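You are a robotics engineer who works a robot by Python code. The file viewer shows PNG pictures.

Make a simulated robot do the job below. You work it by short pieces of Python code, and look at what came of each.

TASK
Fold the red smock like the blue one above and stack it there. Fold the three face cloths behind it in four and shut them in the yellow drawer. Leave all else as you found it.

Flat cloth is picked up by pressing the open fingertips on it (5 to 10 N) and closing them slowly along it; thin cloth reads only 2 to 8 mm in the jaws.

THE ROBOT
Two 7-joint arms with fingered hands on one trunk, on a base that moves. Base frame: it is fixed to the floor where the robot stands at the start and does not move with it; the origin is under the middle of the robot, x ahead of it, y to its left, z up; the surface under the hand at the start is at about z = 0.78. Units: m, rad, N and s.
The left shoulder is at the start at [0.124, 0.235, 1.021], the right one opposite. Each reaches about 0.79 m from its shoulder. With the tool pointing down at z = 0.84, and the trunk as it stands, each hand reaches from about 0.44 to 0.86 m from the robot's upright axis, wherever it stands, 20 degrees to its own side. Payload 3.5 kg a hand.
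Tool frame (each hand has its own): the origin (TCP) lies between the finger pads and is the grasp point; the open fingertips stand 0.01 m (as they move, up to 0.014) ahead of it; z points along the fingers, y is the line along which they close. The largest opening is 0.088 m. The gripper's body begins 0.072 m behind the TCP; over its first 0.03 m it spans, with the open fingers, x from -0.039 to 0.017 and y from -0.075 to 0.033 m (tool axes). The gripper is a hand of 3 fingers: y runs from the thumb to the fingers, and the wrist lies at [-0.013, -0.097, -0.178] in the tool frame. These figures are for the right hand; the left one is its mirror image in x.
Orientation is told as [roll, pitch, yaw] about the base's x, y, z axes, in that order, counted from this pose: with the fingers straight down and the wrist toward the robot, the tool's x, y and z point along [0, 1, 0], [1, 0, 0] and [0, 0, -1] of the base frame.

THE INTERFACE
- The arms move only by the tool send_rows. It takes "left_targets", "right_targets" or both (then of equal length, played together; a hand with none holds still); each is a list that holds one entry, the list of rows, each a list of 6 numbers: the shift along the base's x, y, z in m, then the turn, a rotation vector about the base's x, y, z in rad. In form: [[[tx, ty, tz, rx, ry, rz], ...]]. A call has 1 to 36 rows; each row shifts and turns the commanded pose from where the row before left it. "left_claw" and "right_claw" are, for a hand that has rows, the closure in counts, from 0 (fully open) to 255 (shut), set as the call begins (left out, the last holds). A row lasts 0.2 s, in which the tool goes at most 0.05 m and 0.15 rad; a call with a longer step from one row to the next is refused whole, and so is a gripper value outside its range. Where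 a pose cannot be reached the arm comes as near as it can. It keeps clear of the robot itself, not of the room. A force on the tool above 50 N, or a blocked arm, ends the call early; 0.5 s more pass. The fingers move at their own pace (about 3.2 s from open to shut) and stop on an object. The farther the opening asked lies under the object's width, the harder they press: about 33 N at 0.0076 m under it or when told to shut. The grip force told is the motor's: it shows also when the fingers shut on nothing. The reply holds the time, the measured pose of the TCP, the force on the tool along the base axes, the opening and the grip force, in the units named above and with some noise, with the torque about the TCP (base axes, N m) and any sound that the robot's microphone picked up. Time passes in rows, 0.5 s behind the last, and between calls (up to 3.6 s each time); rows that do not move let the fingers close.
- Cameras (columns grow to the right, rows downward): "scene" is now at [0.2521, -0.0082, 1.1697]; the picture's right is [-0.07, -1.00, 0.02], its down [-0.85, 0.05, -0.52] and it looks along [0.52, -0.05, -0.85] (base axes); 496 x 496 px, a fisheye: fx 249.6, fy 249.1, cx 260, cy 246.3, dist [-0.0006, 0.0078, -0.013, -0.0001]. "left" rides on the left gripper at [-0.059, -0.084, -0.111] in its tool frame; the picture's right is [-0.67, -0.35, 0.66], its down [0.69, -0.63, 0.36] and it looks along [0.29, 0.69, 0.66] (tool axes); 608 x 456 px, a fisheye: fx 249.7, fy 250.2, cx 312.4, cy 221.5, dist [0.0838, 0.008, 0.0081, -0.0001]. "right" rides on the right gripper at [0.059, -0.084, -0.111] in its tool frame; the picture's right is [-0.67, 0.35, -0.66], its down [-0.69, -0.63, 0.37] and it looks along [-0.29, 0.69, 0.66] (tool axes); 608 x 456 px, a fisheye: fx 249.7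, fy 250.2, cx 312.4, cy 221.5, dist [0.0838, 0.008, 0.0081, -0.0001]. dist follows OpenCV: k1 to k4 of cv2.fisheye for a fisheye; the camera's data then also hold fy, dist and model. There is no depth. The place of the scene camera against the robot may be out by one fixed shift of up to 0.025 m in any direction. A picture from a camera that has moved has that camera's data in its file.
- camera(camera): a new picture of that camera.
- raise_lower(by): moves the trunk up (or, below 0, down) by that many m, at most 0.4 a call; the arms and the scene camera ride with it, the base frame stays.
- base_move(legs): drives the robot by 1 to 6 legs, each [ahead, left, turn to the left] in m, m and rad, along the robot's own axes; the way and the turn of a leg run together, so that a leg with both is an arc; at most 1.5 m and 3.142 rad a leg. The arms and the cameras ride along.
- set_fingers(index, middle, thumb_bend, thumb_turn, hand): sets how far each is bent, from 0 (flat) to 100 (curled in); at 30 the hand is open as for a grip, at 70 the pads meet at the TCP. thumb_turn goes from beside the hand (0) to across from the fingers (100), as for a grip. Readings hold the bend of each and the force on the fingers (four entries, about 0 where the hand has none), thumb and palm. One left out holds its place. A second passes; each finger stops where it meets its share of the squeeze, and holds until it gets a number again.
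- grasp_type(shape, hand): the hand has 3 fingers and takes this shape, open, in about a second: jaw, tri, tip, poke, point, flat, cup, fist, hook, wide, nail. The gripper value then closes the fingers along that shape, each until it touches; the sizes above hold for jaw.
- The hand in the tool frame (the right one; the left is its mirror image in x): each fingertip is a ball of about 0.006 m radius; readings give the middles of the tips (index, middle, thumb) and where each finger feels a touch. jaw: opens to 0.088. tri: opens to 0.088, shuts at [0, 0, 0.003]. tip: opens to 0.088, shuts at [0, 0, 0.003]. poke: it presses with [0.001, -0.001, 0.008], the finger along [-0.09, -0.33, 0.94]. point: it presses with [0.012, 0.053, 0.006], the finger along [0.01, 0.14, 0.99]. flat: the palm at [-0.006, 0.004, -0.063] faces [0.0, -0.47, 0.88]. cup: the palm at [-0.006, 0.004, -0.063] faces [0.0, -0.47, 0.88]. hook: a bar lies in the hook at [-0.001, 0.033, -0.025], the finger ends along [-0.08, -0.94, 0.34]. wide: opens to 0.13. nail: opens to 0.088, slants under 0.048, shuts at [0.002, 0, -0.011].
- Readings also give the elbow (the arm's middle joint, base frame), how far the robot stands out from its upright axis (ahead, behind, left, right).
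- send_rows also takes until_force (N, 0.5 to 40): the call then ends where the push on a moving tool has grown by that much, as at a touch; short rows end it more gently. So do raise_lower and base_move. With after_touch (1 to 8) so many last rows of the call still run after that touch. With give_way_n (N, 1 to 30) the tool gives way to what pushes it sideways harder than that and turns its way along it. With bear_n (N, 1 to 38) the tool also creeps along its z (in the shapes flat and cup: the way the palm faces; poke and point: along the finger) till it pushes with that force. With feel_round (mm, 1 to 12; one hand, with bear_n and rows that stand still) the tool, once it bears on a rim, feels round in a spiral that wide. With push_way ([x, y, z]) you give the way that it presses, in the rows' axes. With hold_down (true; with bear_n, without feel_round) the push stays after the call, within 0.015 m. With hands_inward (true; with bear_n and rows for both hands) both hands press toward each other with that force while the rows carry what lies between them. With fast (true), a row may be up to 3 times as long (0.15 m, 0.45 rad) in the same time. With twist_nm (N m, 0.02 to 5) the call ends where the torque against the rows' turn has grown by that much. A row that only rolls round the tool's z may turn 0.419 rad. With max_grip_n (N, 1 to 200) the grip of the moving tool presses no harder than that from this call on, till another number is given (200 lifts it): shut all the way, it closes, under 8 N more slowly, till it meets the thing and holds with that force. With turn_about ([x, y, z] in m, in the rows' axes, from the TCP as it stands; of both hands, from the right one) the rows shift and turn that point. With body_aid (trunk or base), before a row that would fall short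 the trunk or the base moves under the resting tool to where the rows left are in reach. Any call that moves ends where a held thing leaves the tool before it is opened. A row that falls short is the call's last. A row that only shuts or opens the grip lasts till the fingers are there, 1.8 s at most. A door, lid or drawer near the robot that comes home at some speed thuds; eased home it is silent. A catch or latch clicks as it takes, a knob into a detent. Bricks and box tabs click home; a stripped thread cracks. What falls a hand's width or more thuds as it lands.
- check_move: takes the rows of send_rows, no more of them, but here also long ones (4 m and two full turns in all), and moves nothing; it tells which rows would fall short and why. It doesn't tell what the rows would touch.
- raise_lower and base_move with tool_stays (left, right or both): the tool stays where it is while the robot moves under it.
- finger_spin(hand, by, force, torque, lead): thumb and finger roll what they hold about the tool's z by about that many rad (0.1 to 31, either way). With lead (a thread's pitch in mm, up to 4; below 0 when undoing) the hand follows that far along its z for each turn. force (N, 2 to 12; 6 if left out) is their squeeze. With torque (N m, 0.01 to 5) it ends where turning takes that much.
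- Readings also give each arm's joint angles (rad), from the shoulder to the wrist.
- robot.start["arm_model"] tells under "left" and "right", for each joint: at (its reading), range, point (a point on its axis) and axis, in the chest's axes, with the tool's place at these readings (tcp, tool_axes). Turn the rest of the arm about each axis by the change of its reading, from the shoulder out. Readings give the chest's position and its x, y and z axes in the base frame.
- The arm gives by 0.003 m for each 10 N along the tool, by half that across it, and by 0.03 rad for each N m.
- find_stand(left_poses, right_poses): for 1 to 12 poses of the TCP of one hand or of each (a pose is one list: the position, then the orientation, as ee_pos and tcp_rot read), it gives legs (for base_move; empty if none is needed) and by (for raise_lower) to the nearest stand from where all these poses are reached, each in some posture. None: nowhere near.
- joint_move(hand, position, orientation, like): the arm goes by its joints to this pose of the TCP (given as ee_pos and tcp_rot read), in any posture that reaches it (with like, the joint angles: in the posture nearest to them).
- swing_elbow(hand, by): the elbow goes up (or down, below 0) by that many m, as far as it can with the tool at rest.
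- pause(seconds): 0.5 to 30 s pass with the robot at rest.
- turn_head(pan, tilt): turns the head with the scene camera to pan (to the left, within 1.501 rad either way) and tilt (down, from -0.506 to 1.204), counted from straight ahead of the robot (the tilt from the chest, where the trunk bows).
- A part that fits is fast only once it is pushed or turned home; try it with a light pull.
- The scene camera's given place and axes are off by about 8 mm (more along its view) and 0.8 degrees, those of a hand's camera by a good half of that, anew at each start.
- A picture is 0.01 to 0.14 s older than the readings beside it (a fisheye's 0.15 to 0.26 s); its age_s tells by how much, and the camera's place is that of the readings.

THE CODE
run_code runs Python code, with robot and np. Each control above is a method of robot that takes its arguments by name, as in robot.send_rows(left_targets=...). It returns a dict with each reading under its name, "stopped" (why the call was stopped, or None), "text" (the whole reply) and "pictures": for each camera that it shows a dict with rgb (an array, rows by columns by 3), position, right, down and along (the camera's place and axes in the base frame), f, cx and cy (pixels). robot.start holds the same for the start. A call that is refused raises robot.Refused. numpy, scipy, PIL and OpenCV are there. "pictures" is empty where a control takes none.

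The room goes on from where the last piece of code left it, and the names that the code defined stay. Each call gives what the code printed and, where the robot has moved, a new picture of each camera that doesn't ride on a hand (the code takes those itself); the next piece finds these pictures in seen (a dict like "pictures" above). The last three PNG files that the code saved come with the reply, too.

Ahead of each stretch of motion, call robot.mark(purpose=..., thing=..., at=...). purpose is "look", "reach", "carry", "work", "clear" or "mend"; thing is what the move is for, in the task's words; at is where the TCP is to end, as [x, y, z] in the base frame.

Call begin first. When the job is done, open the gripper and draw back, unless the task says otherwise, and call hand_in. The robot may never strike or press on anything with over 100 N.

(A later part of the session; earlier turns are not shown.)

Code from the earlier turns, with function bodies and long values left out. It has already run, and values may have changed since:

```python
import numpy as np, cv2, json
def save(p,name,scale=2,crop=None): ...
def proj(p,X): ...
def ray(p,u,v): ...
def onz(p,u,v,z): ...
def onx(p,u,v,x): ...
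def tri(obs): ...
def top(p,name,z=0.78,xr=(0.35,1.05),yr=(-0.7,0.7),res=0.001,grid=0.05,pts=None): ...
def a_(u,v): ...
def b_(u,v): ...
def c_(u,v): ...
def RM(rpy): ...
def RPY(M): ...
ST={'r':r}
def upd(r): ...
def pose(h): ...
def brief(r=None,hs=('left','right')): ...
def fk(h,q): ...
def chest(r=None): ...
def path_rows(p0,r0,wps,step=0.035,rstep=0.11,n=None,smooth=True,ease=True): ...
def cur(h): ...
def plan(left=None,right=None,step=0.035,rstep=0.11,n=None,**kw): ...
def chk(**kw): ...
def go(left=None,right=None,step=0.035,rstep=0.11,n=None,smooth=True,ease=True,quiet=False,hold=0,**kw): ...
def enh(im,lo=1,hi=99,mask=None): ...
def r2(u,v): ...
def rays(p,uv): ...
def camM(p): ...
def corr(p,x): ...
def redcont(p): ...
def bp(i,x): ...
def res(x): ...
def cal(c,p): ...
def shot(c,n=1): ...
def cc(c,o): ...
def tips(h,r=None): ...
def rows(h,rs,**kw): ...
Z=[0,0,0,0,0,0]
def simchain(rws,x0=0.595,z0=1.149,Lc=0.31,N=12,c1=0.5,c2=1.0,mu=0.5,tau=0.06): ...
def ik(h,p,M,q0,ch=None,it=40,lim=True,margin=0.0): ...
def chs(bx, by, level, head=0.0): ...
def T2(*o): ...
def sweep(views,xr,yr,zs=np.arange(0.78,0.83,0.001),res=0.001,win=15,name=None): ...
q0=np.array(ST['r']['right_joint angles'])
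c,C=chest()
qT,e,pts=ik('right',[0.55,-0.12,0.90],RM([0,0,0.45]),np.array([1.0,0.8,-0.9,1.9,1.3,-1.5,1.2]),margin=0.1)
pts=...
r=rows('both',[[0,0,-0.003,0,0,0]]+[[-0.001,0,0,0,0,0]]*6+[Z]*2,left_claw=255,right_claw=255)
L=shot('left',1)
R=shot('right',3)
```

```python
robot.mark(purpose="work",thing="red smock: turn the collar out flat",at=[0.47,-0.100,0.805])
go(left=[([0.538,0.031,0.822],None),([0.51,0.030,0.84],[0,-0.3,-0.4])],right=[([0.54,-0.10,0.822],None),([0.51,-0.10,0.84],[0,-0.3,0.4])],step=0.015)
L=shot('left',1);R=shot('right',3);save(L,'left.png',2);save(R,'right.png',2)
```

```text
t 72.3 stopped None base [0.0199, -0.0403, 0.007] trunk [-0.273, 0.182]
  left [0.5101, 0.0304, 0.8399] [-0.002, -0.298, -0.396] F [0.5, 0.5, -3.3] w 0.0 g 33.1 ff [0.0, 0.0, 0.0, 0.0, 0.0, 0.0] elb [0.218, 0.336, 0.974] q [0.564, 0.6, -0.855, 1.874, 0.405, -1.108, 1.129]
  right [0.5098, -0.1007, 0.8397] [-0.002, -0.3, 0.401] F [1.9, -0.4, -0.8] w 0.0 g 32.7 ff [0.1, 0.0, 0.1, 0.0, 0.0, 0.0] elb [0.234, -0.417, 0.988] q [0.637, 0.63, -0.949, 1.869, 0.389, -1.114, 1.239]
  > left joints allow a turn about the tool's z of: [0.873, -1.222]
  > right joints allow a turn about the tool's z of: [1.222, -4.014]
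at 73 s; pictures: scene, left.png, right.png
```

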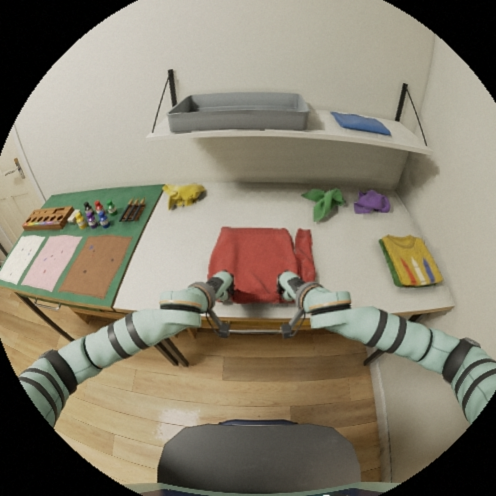

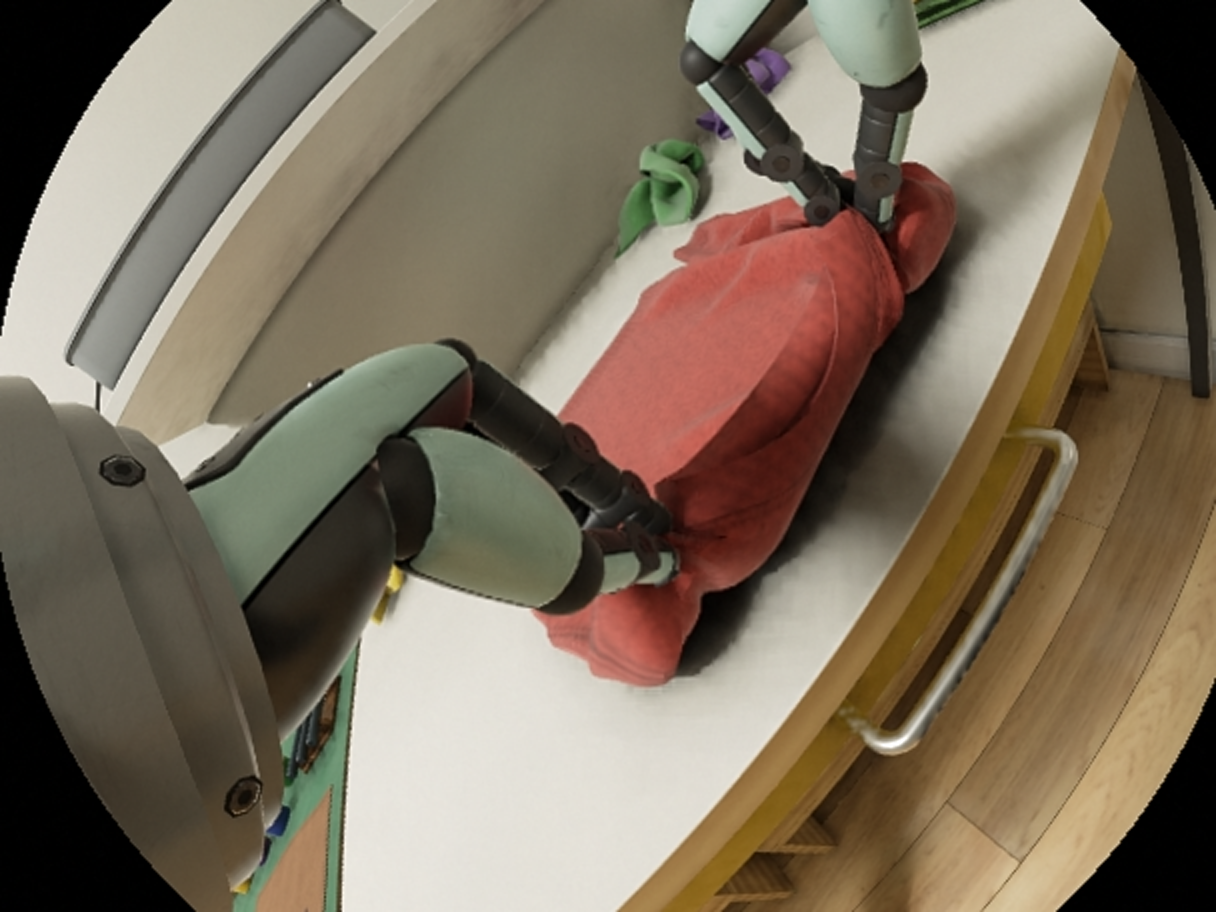

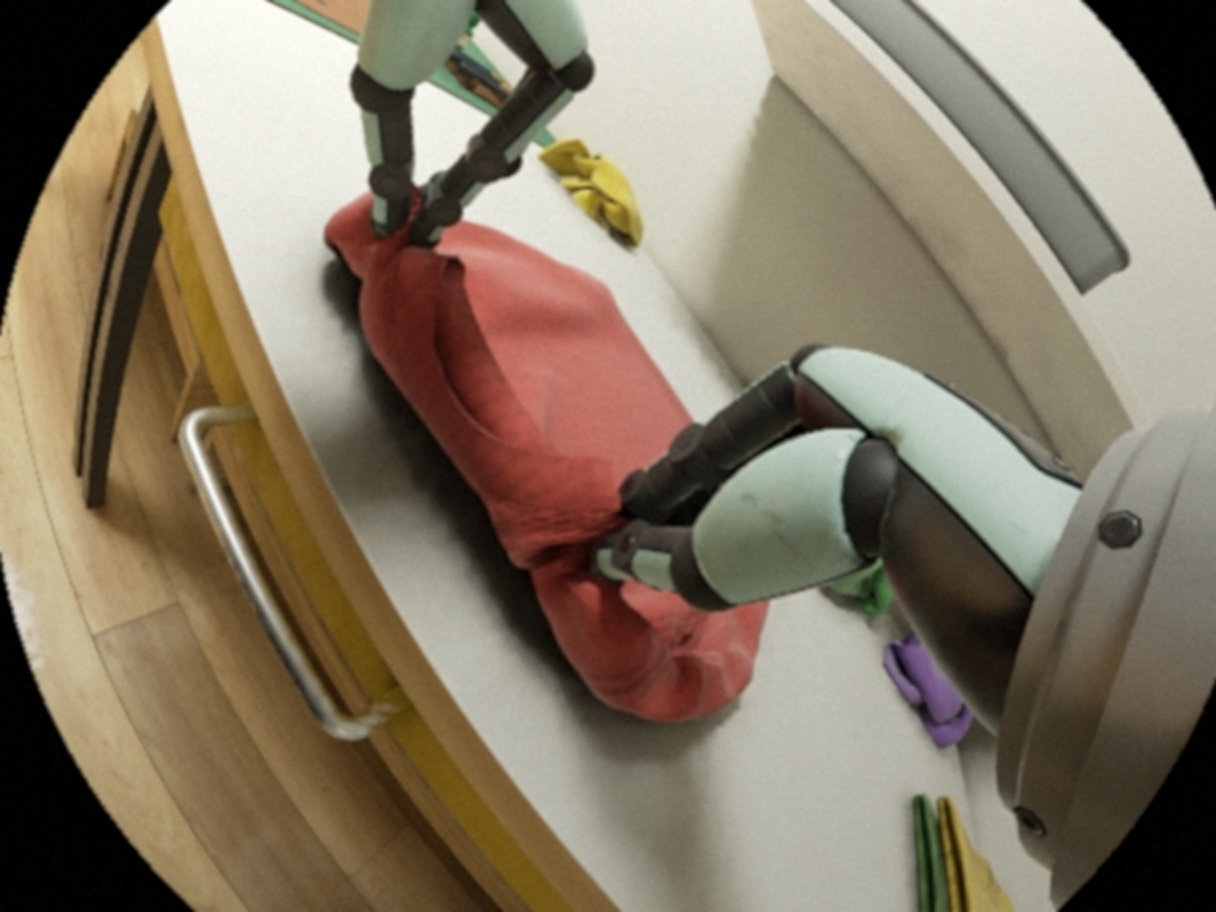

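```python
kw=dict(left=[([0.482,0.030,0.825],[0,-0.55,-0.4]),([0.466,0.030,0.802],[0,-0.8,-0.4])],right=[([0.482,-0.10,0.825],[0,-0.55,0.4]),([0.466,-0.10,0.802],[0,-0.8,0.4])])
t=chk(**kw)
if 'every row is in reach' in t:
    go(**kw,step=0.015)
    L=shot('left',1);R=shot('right',3);save(L,'left.png',2);save(R,'right.png',2)
    S=shot('scene',2);top(S,'a.png',z=0.785,xr=(0.38,0.95),yr=(-0.4,0.3),res=0.0006)
```

```text
every row is in reach
left fingertips at the last pose, as now bent (base frame): [[0.468, 0.022, 0.802], [0.471, 0.037, 0.799], [0.462, 0.03, 0.794]]
right fingertips at the last pose, as now bent (base frame): [[0.469, -0.092, 0.801], [0.469, -0.108, 0.8], [0.464, -0.101, 0.795]]
t 74.3 stopped None base [0.0199, -0.0403, 0.007] trunk [-0.273, 0.182]
  left [0.4662, 0.0299, 0.8015] [-0.002, -0.803, -0.401] F [0.2, -0.8, -1.9] w 0.0 g 32.8 ff [0.1, 0.1, 0.0, 0.1, 0.0, 0.1] elb [0.063, 0.287, 0.904] q [0.04, 0.347, -0.63, 1.751, -1.04, -0.307, 1.468]
  right [0.4654, -0.0996, 0.8019] [0.002, -0.801, 0.401] F [3.0, -0.1, 1.9] w 0.0 g 33.0 ff [0.0, 0.0, 0.0, 0.0, 0.1, 0.0] elb [0.097, -0.392, 0.916] q [0.152, 0.457, -0.805, 1.754, -1.031, -0.515, 1.702]
  > left joints allow a turn about the tool's z of: [2.618, -0.698]
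  > right joints allow a turn about the tool's z of: [0.873, -2.618]
at 75 s; pictures: scene, left.png, right.png, a.png
```

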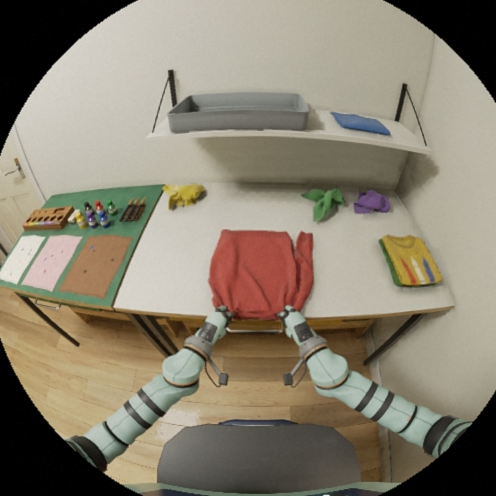

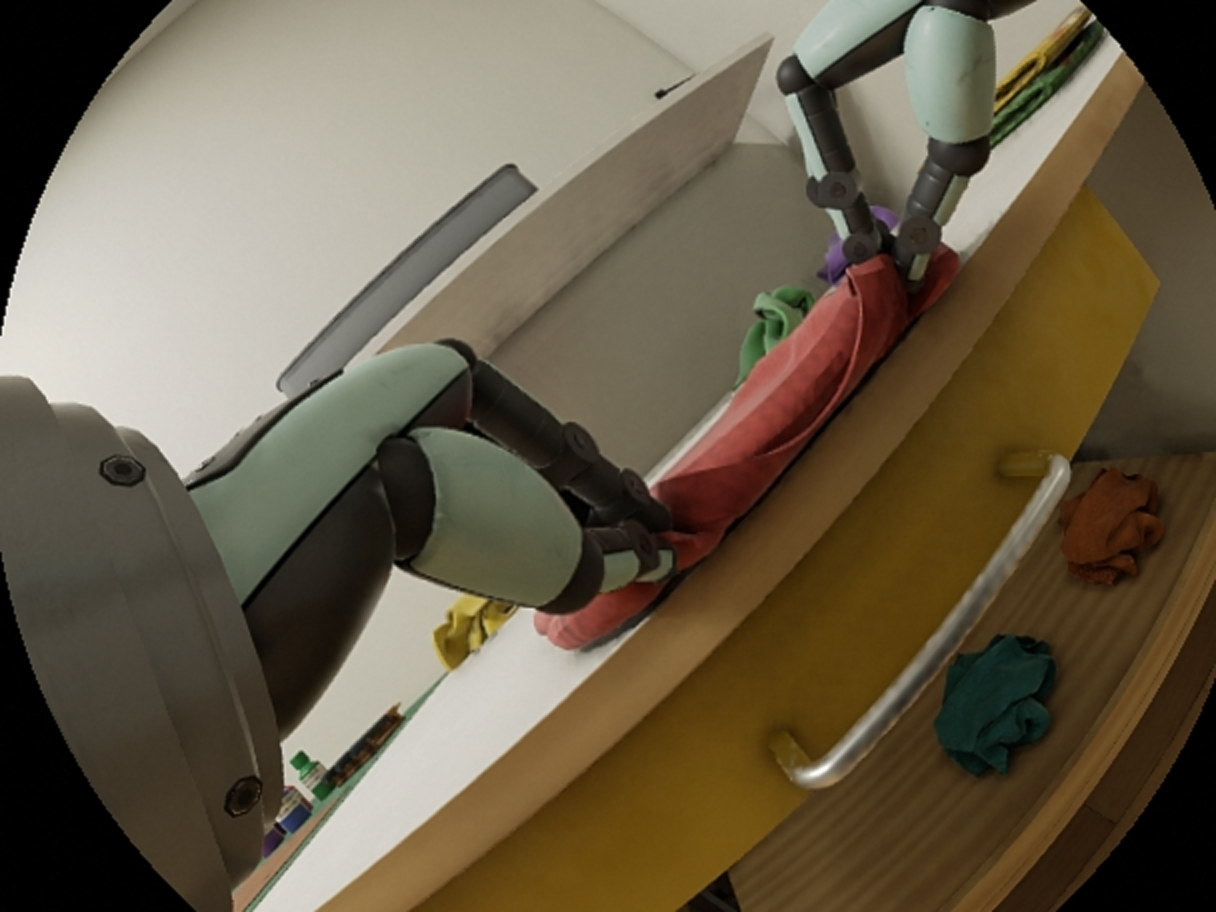

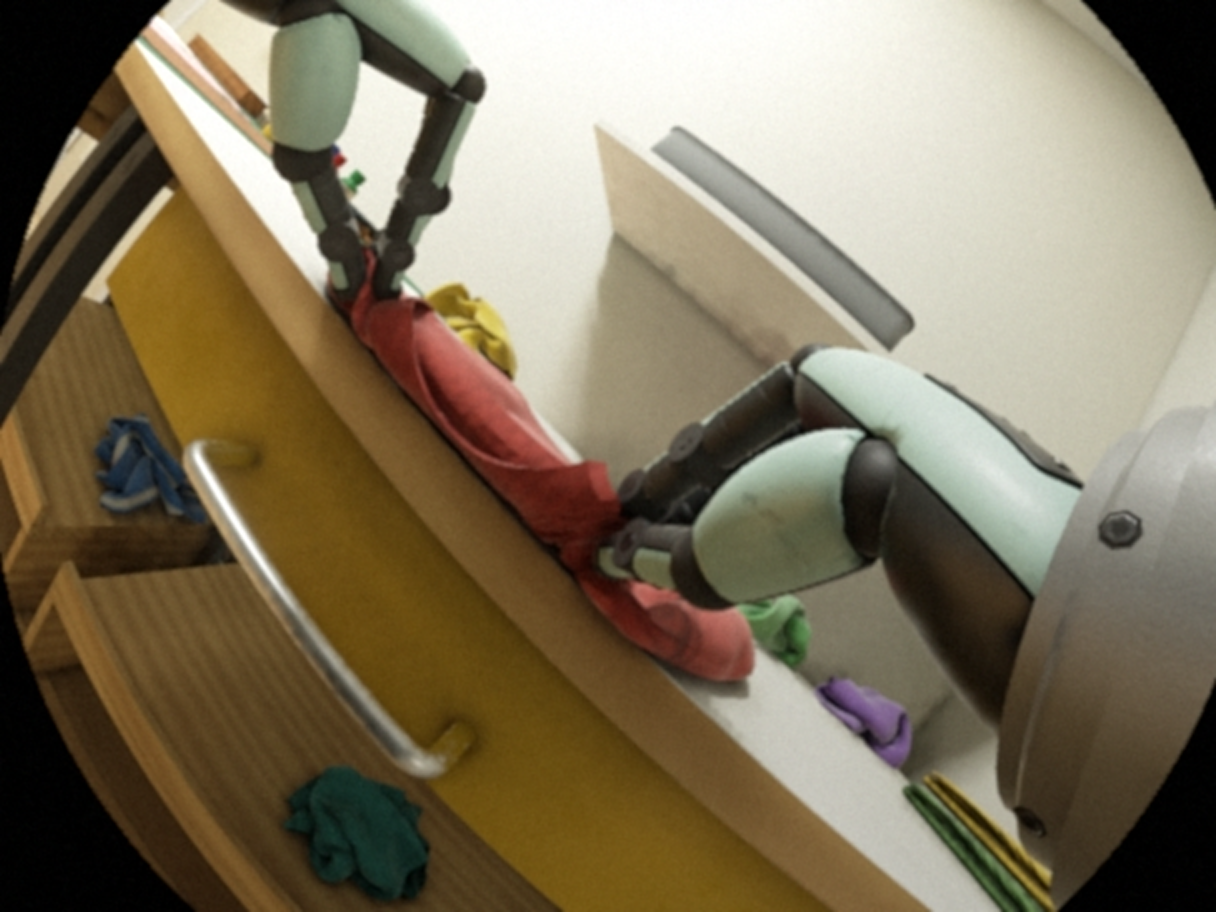

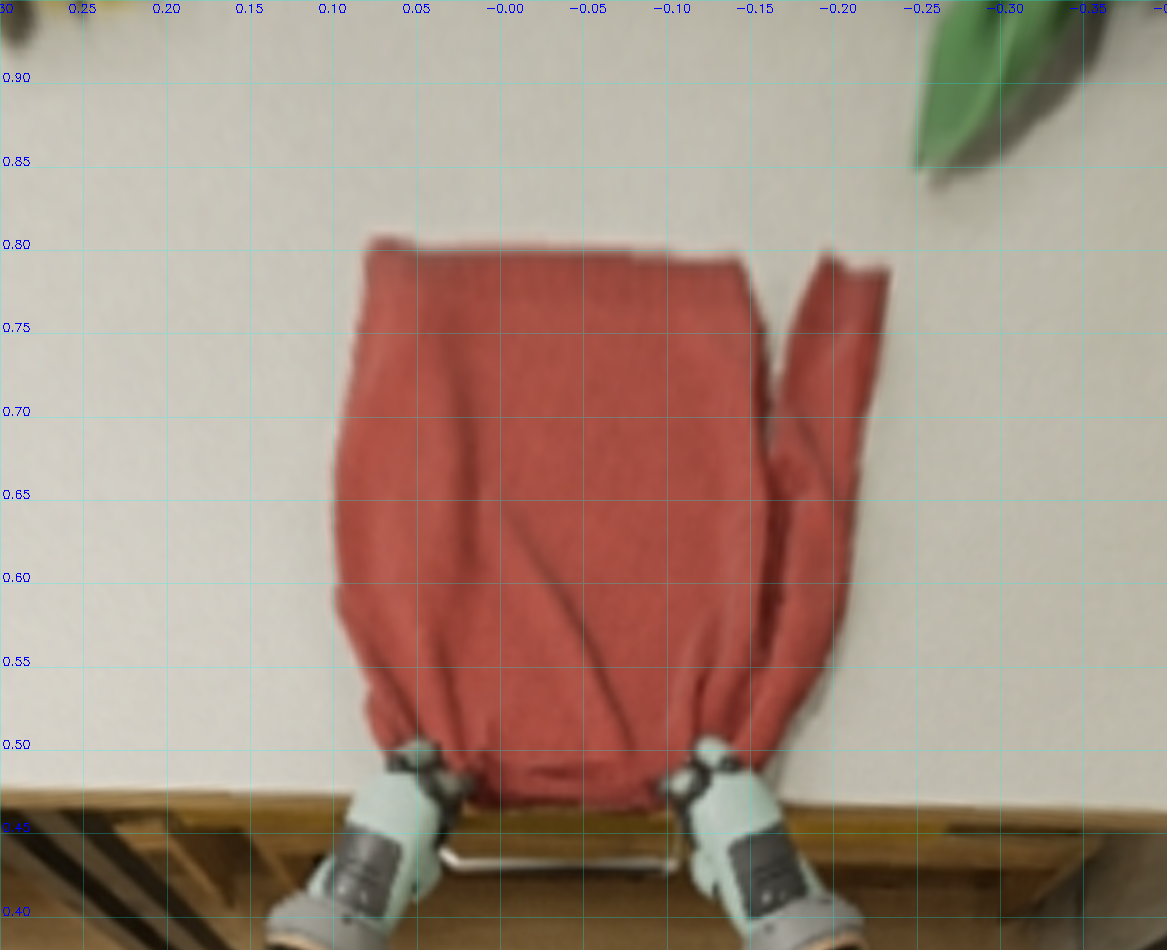

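```python
robot.mark(purpose="clear",thing="red smock's collar",at=[0.46,-0.16,0.88])
r=rows('both',[Z]*2,left_claw=175,right_claw=175)
go(left=[([0.435,0.030,0.803],None),([0.425,0.04,0.83],[0,-0.6,-0.4]),([0.47,0.10,0.90],[0,-0.1,-0.3])],right=[([0.435,-0.10,0.803],None),([0.425,-0.11,0.83],[0,-0.6,0.4]),([0.47,-0.20,0.90],[0,-0.1,0.3])],step=0.025)
def look(xr=(0.40,0.92),yr=(-0.35,0.27),z=0.788,res=0.0006,n=3,raw=True):
    global S,L,R
    S=shot('scene',n);L=shot('left',1);R=shot('right',n)
    top(S,'a.png',z=z,xr=xr,yr=yr,res=res)
    if raw: save(L,'left.png',2);save(R,'right.png',2)
    else: top(L,'left.png',z=z,xr=xr,yr=yr,res=res);top(R,'right.png',z=z,xr=xr,yr=yr,res=res)
look()
```

```text
t 76.3 stopped None base [0.0199, -0.0403, 0.007] trunk [-0.273, 0.182]
  left [0.4661, 0.0299, 0.8018] [-0.002, -0.805, -0.4] F [-0.2, -1.3, -3.1] w 0.0288 g 0.2 ff [0.1, 0.0, 0.0, 0.1, 0.0, 0.0] elb [0.063, 0.287, 0.904] q [0.04, 0.347, -0.63, 1.752, -1.038, -0.309, 1.466]
  right [0.4655, -0.0997, 0.8022] [0.0, -0.801, 0.401] F [2.5, 0.8, 1.7] w 0.0284 g 0.0 ff [0.1, 0.1, 0.0, 0.0, 0.1, 0.1] elb [0.097, -0.392, 0.916] q [0.152, 0.459, -0.805, 1.756, -1.03, -0.517, 1.7]
  > left_mean force: [-0.24, -1.34, -3.07]
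  > right_mean force: [2.67, 0.8, 1.81]
  > left joints allow a turn about the tool's z of: [2.618, -0.698]
  > right joints allow a turn about the tool's z of: [0.873, -2.618]
t 79.2 stopped None base [0.0199, -0.0403, 0.007] trunk [-0.273, 0.182]
  left [0.4701, 0.1002, 0.9006] [0.004, -0.105, -0.302] F [-0.7, -0.3, -2.6] w 0.0284 g 0.1 ff [0.0, 0.0, 0.0, 0.0, 0.1, 0.1] elb [0.205, 0.374, 0.993] q [0.518, 0.731, -0.627, 2.157, 0.874, -1.593, 1.196]
  right [0.4717, -0.1994, 0.899] [0.002, -0.105, 0.298] F [0.5, -0.5, -2.0] w 0.0284 g 0.0 ff [0.0, 0.0, 0.1, 0.0, 0.0, 0.0] elb [0.208, -0.483, 1.026] q [0.562, 0.878, -0.7, 2.161, 0.888, -1.464, 1.239]
  > left joints allow a turn about the tool's z of: [5.061, -1.396]
  > right joints allow a turn about the tool's z of: [1.571, -5.061]
at 79 s; pictures: scene, a.png, left.png, right.png
```

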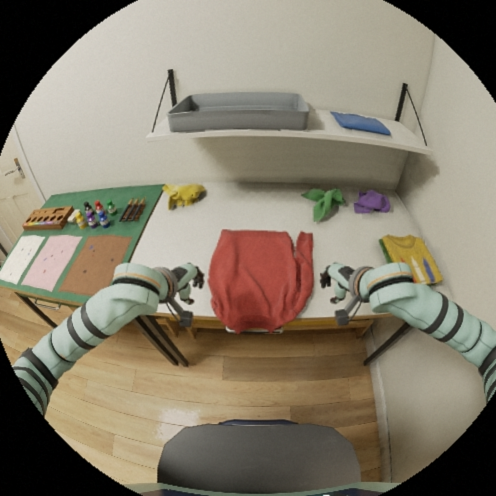

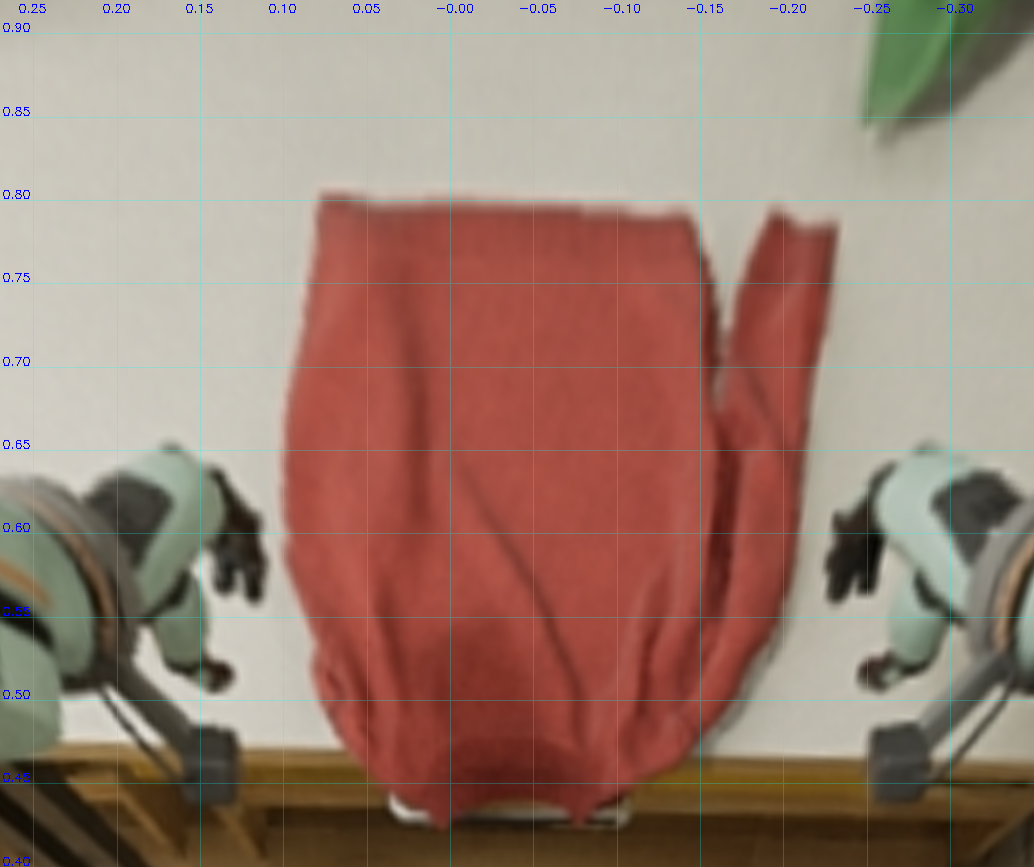

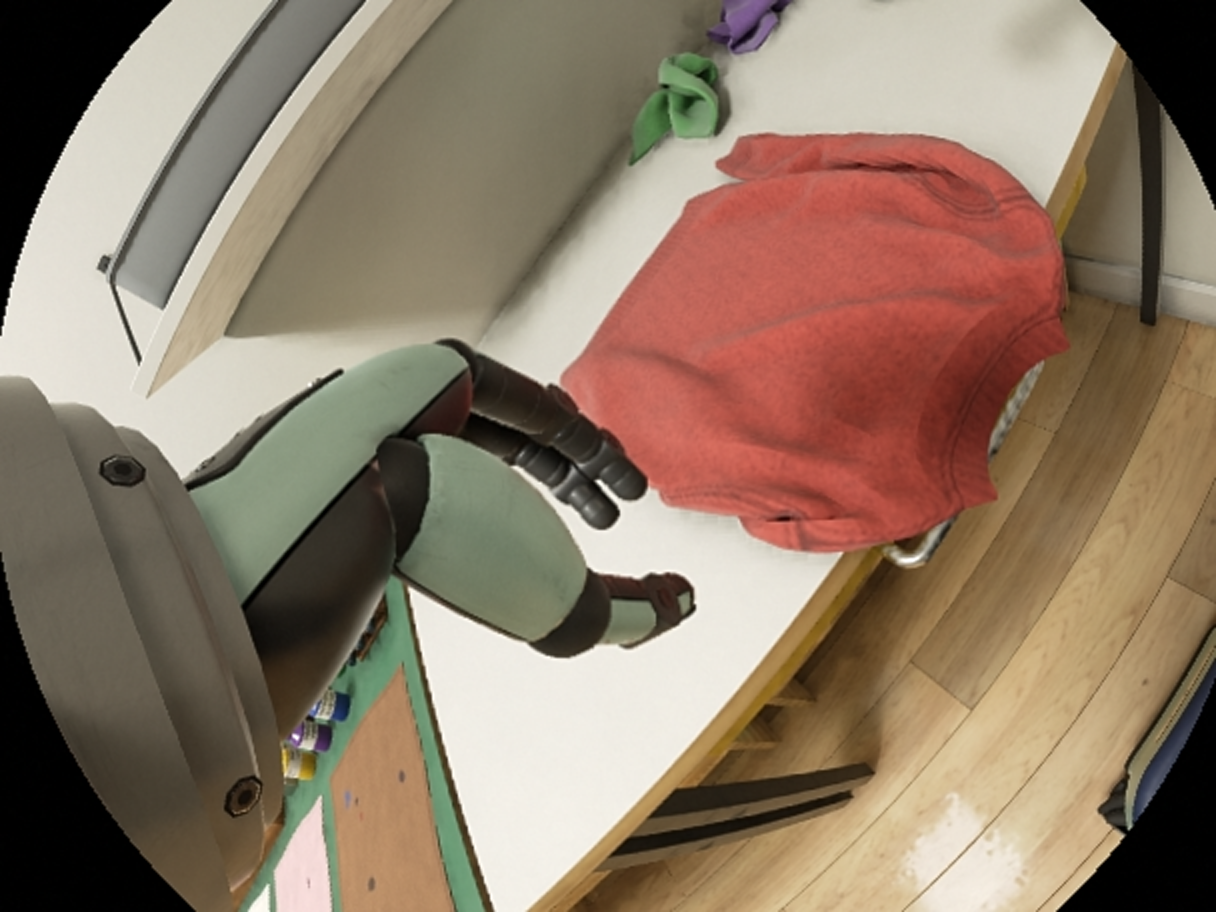

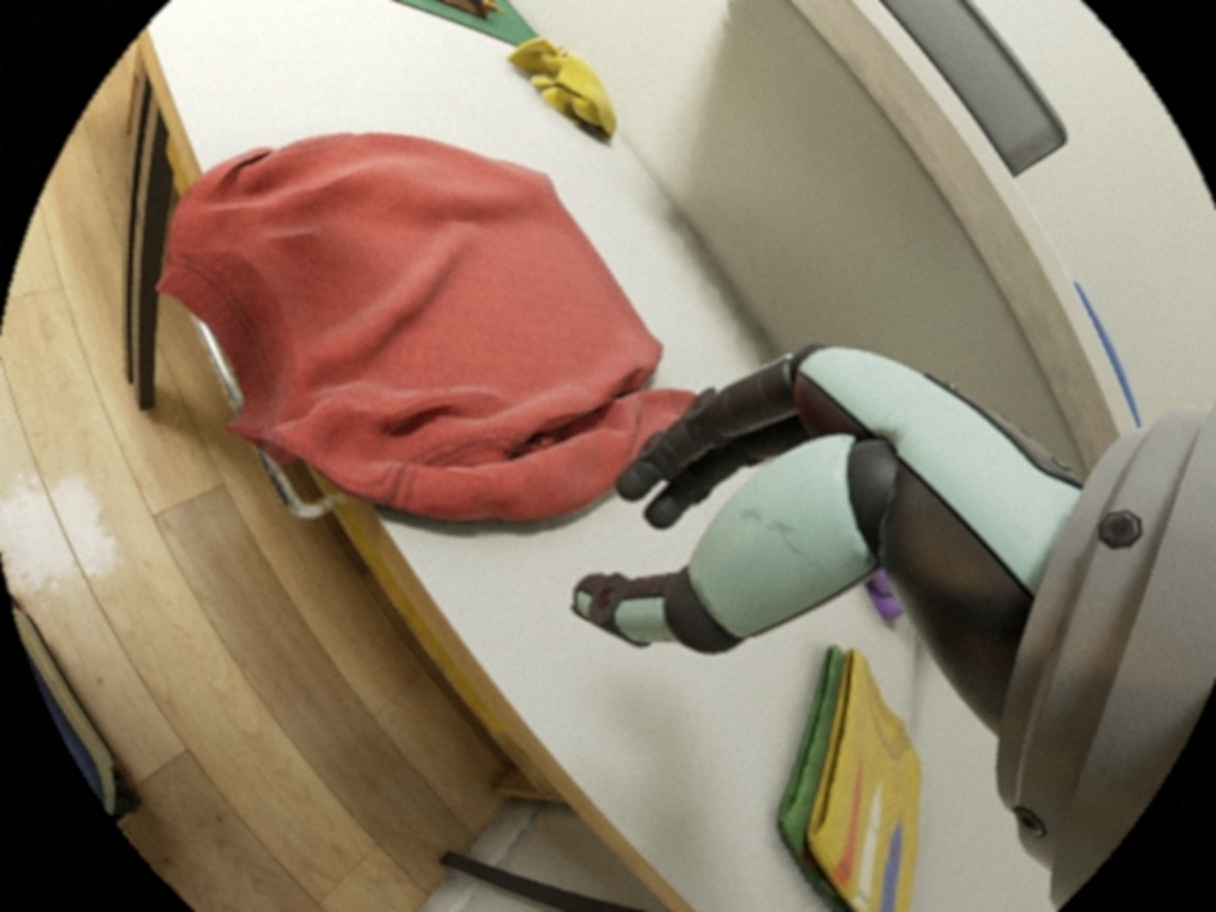

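```python
robot.mark(purpose="reach",thing="red smock's left hem corner",at=[0.79,0.066,0.792])
go(left=[([0.60,0.20,1.03],[0,0,-0.6])],right=[([0.62,-0.02,1.02],[0,0,0.7])],left_claw=150,right_claw=175)
r=upd(robot.base_move(legs=[[0.11,0.03,-0.007]]))
r=upd(robot.raise_lower(by=-0.145));brief();print(r['chest position'],r['chest axes'],r['stands out'])
look(xr=(0.6,0.9),yr=(-0.1,0.2),res=0.0003,z=0.787,raw=False)
```

```text
t 82.1 stopped None base [0.0199, -0.0403, 0.007] trunk [-0.273, 0.182]
  left [0.5997, 0.2003, 1.0299] [-0.004, 0.005, -0.597] F [-1.2, 0.1, -1.4] w 0.036 g 0.1 ff [0.1, 0.0, 0.0, 0.0, 0.0, 0.0] elb [0.286, 0.391, 1.112] q [0.965, 0.916, -0.466, 1.559, 1.667, -1.573, 0.459]
  right [0.6195, -0.0191, 1.0202] [-0.002, 0.005, 0.705] F [1.9, 1.0, 0.2] w 0.0284 g 0.0 ff [0.0, 0.1, 0.1, 0.1, 0.0, 0.0] elb [0.364, -0.298, 1.126] q [1.309, 0.384, -0.761, 1.244, 1.391, -1.489, 0.656]
  > left joints allow a turn about the tool's z of: [1.396, -1.745]
  > right joints allow a turn about the tool's z of: [1.745, -0.873]
t 86.3 stopped None base [0.1285, -0.0112, -0.001] trunk [-0.127, 0.327]
  left [0.7117, 0.2249, 0.8867] [-0.002, 0.002, -0.602] F [-0.8, -0.5, -1.4] w 0.036 g 0.2 ff [0.1, 0.1, 0.0, 0.1, 0.0, 0.0] elb [0.42, 0.469, 1.003] q [1.141, 1.26, -0.602, 1.85, 1.765, -1.386, 0.6]
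  right [0.7296, 0.006, 0.8772] [-0.005, 0.003, 0.696] F [3.9, -0.3, -0.2] w 0.0284 g 0.0 ff [0.0, 0.0, 0.0, 0.0, 0.0, 0.1] elb [0.528, -0.304, 0.965] q [1.464, 0.553, -0.796, 1.578, 1.45, -1.621, 0.932]
[0.1854, -0.0087, 1.0412] [[0.9596, -0.0074, -0.2813], [0.0075, 1.0, -0.0009], [0.2813, -0.0012, 0.9596]] [0.65, 0.26, 0.55, 0.36]
at 86 s; pictures: scene, a.png, left.png, right.png
```

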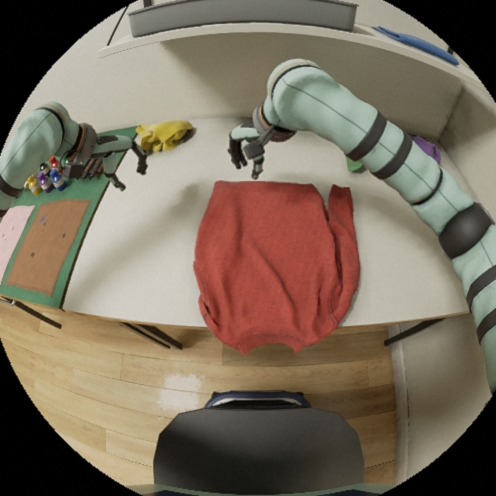

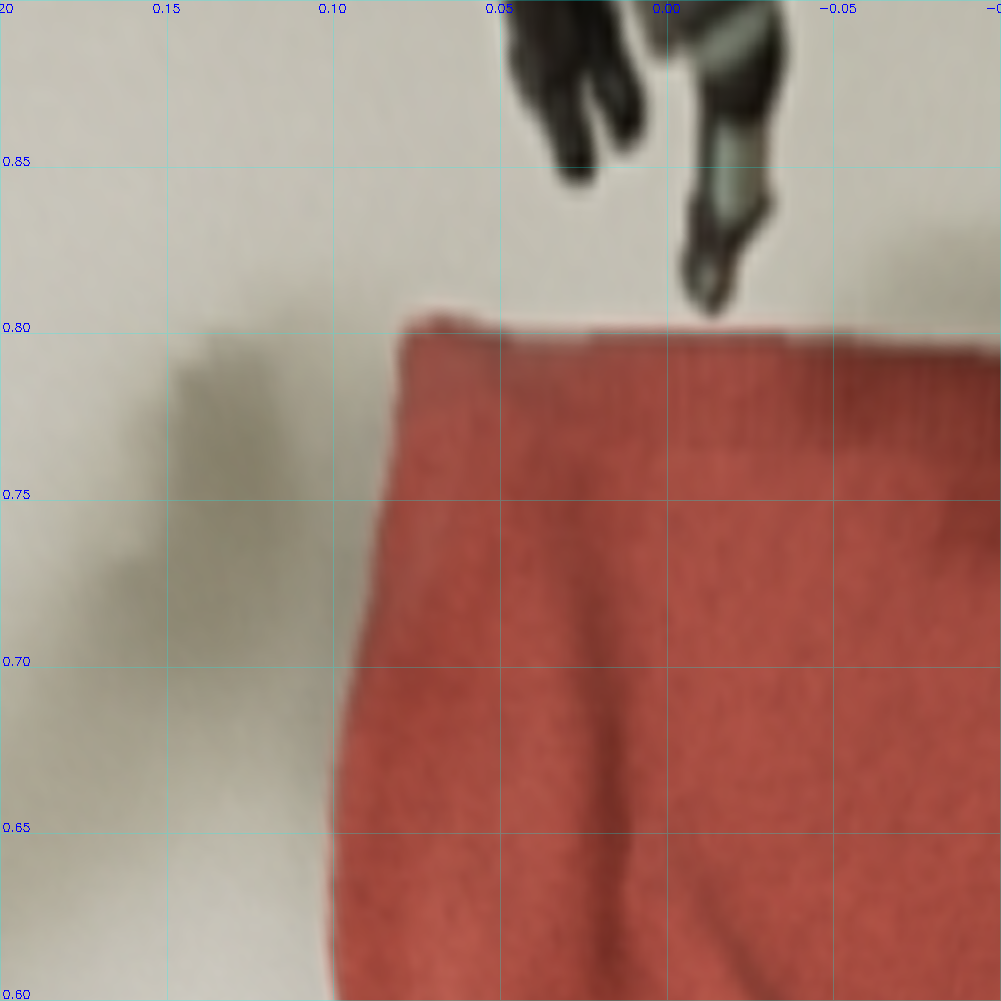

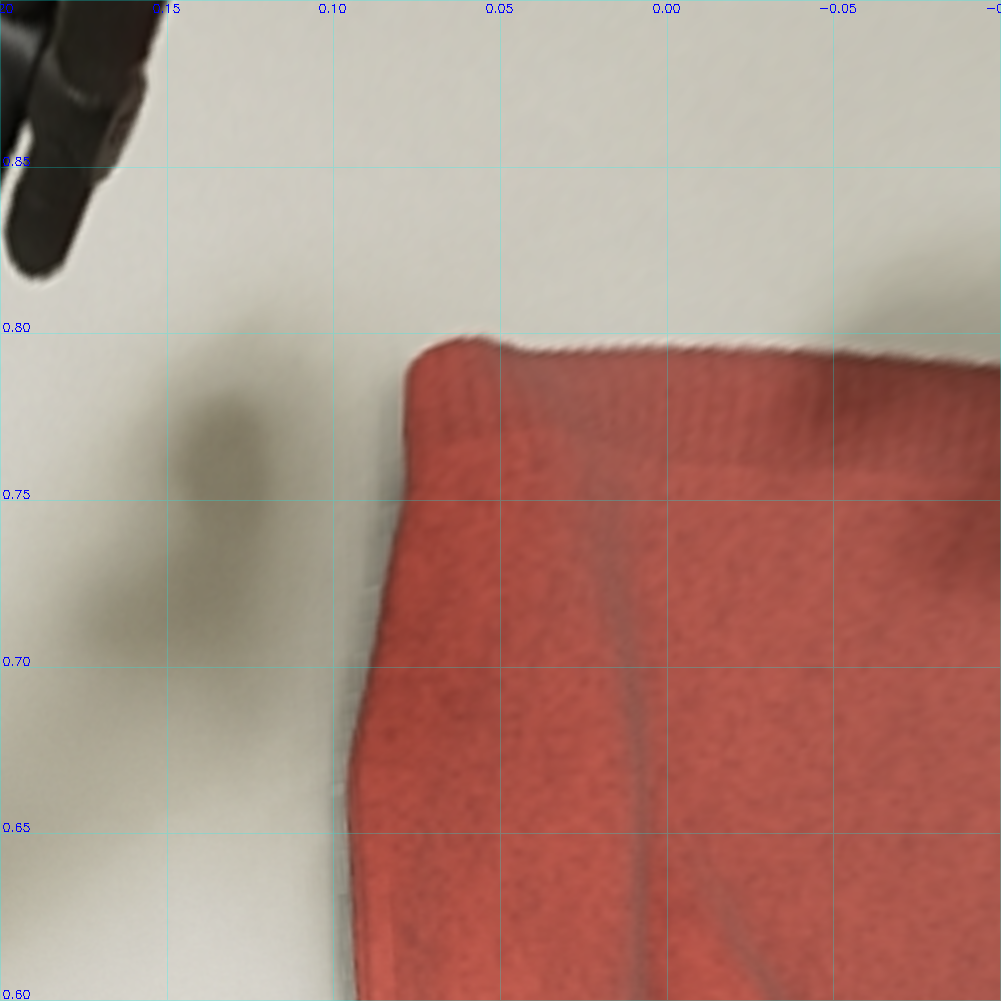

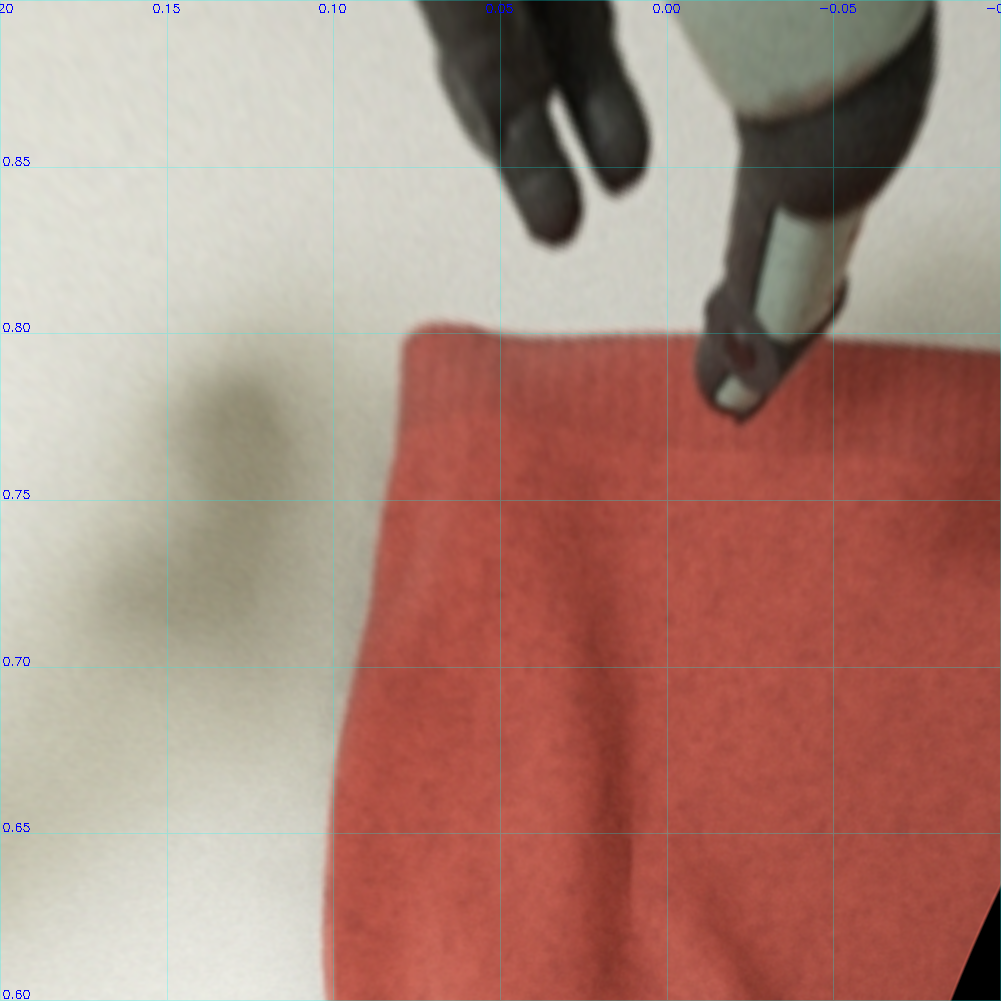

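```python
kw=dict(right=[([0.785,0.060,0.825],[0,0,0.6]),([0.790,0.063,0.7955],None)])
t=chk(**kw)
if 'every row is in reach' in t:
    go(**kw,step=0.022)
    r=rows('right',[Z]*6,right_claw=255)
    robot.mark(purpose="work",thing="red smock: lift the hem off the left sleeve",at=[0.76,0.0,0.87])
    go(right=[([0.785,0.052,0.83],None),([0.765,0.0,0.87],[0,0,0.6])],step=0.02)
    look()
```

```text
every row is in reach
right fingertips at the last pose, as now bent (base frame): [[0.805, 0.078, 0.791], [0.813, 0.066, 0.791], [0.774, 0.05, 0.792]]
t 88.2 stopped None base [0.1285, -0.0112, -0.001] trunk [-0.127, 0.327]
  right [0.7909, 0.0628, 0.7944] [0.002, 0.002, 0.604] F [1.0, 1.4, 0.9] w 0.0284 g 0.1 ff [0.0, 0.1, 0.1, 0.0, 0.1, 0.0] elb [0.527, -0.22, 0.946] q [1.491, 0.272, -0.86, 1.068, 1.19, -1.319, 0.745]
  > right joints allow a turn about the tool's z of: [1.222, -0.698]
t 91.8 stopped None base [0.1285, -0.0112, -0.001] trunk [-0.127, 0.327]
  right [0.7918, 0.0619, 0.7943] [0.002, 0.002, 0.604] F [0.1, 1.0, 0.2] w 0.0 g 33.0 ff [0.0, 0.0, 0.0, 0.0, 0.0, 0.0] elb [0.527, -0.22, 0.946] q [1.491, 0.274, -0.859, 1.068, 1.19, -1.318, 0.744]
  > left_mean force: [-0.88, 0.89, -1.49]
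  > right_mean force: [-0.1, 1.37, 1.18]
  > right joints allow a turn about the tool's z of: [1.222, -0.698]
t 93.6 stopped None base [0.1285, -0.0112, -0.001] trunk [-0.127, 0.327]
  right [0.7646, 0.0002, 0.8699] [0.0, -0.003, 0.593] F [1.1, 0.3, 0.3] w 0.0 g 33.2 ff [0.0, 0.1, 0.0, 0.0, 0.0, 0.1] elb [0.53, -0.291, 0.964] q [1.473, 0.51, -0.778, 1.442, 1.377, -1.587, 0.923]
  > right joints allow a turn about the tool's z of: [1.92, -1.222]
at 94 s; pictures: scene, a.png, left.png, right.png
```

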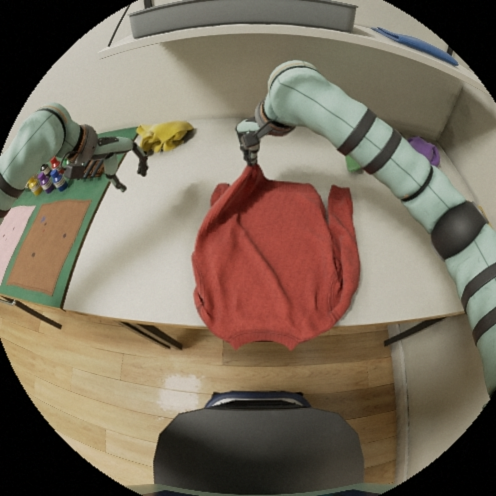

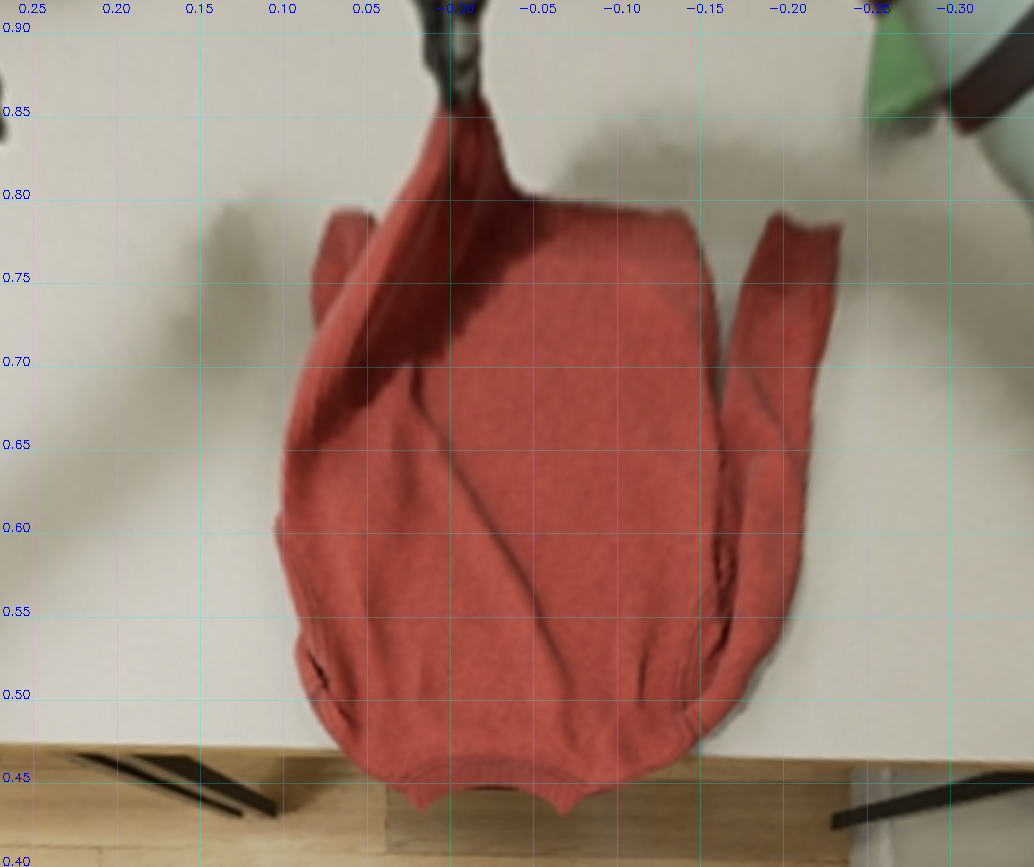

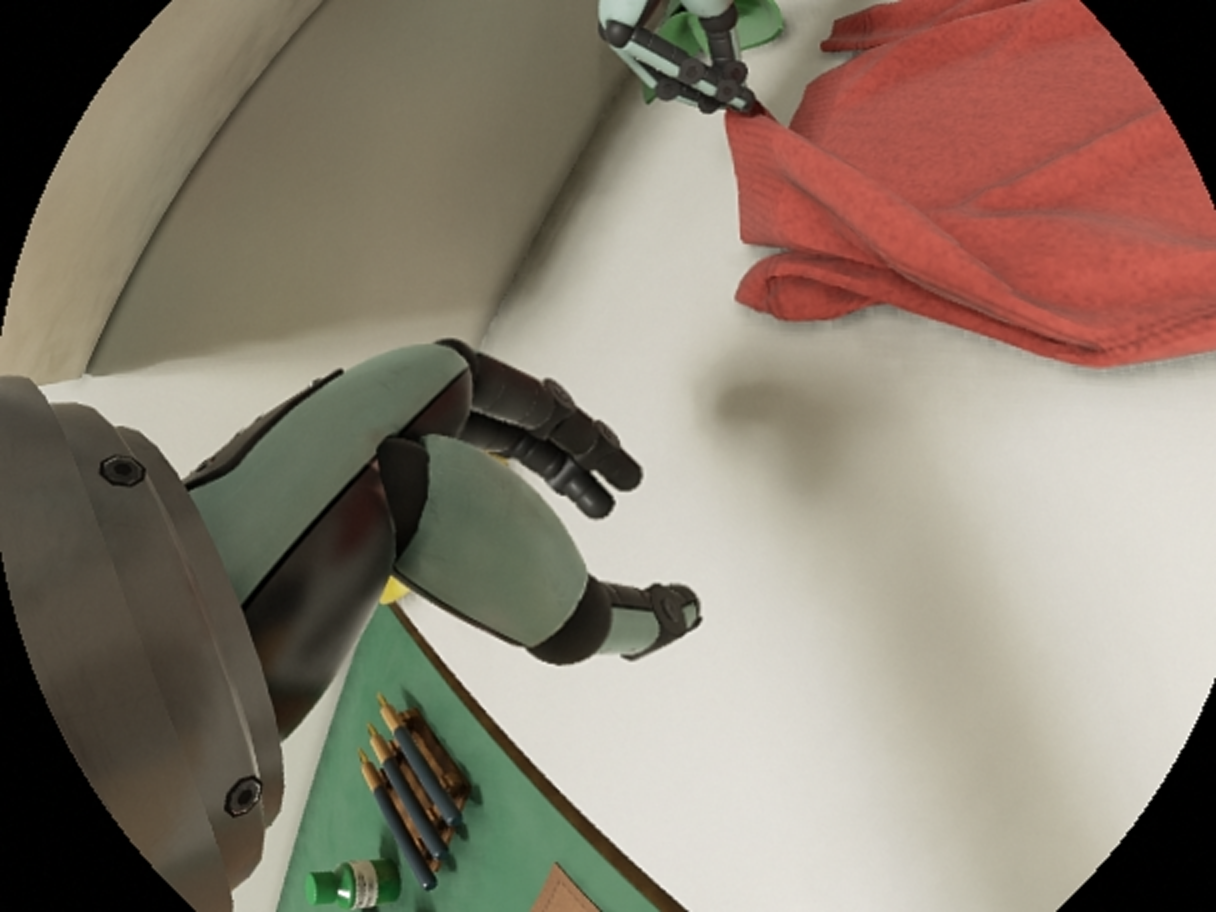

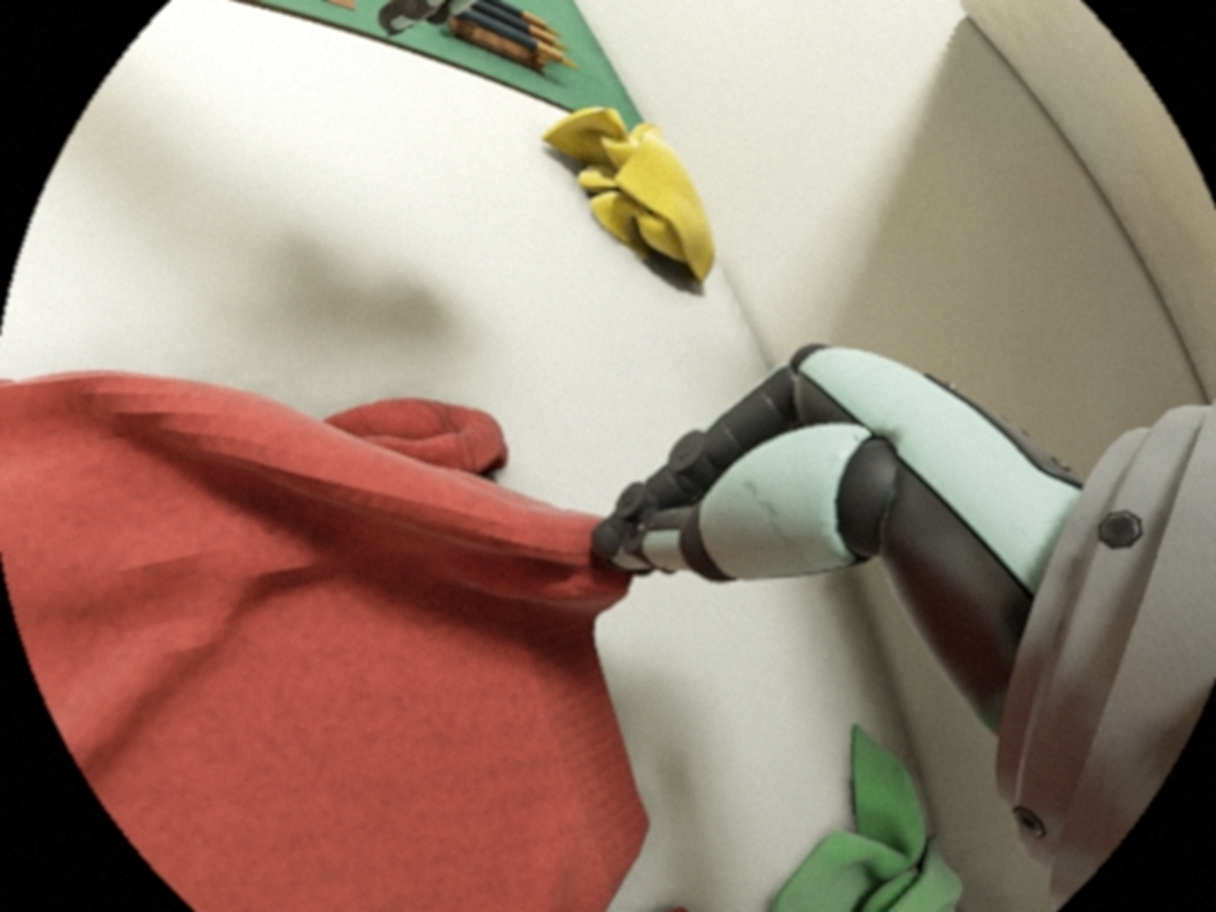

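```python
L=shot('left',4)
save(L,'left.png',7,(345,35,510,185))
top(L,'a.png',z=0.79,xr=(0.62,0.85),yr=(-0.08,0.15),res=0.00025)
print(T2((L,736,298,2),(R,497,418,2)))
```

```text
(array([0.7919, 0.0665, 0.7909]), array([0.002, 0.002]))
at 94 s; pictures: left.png, a.png
```

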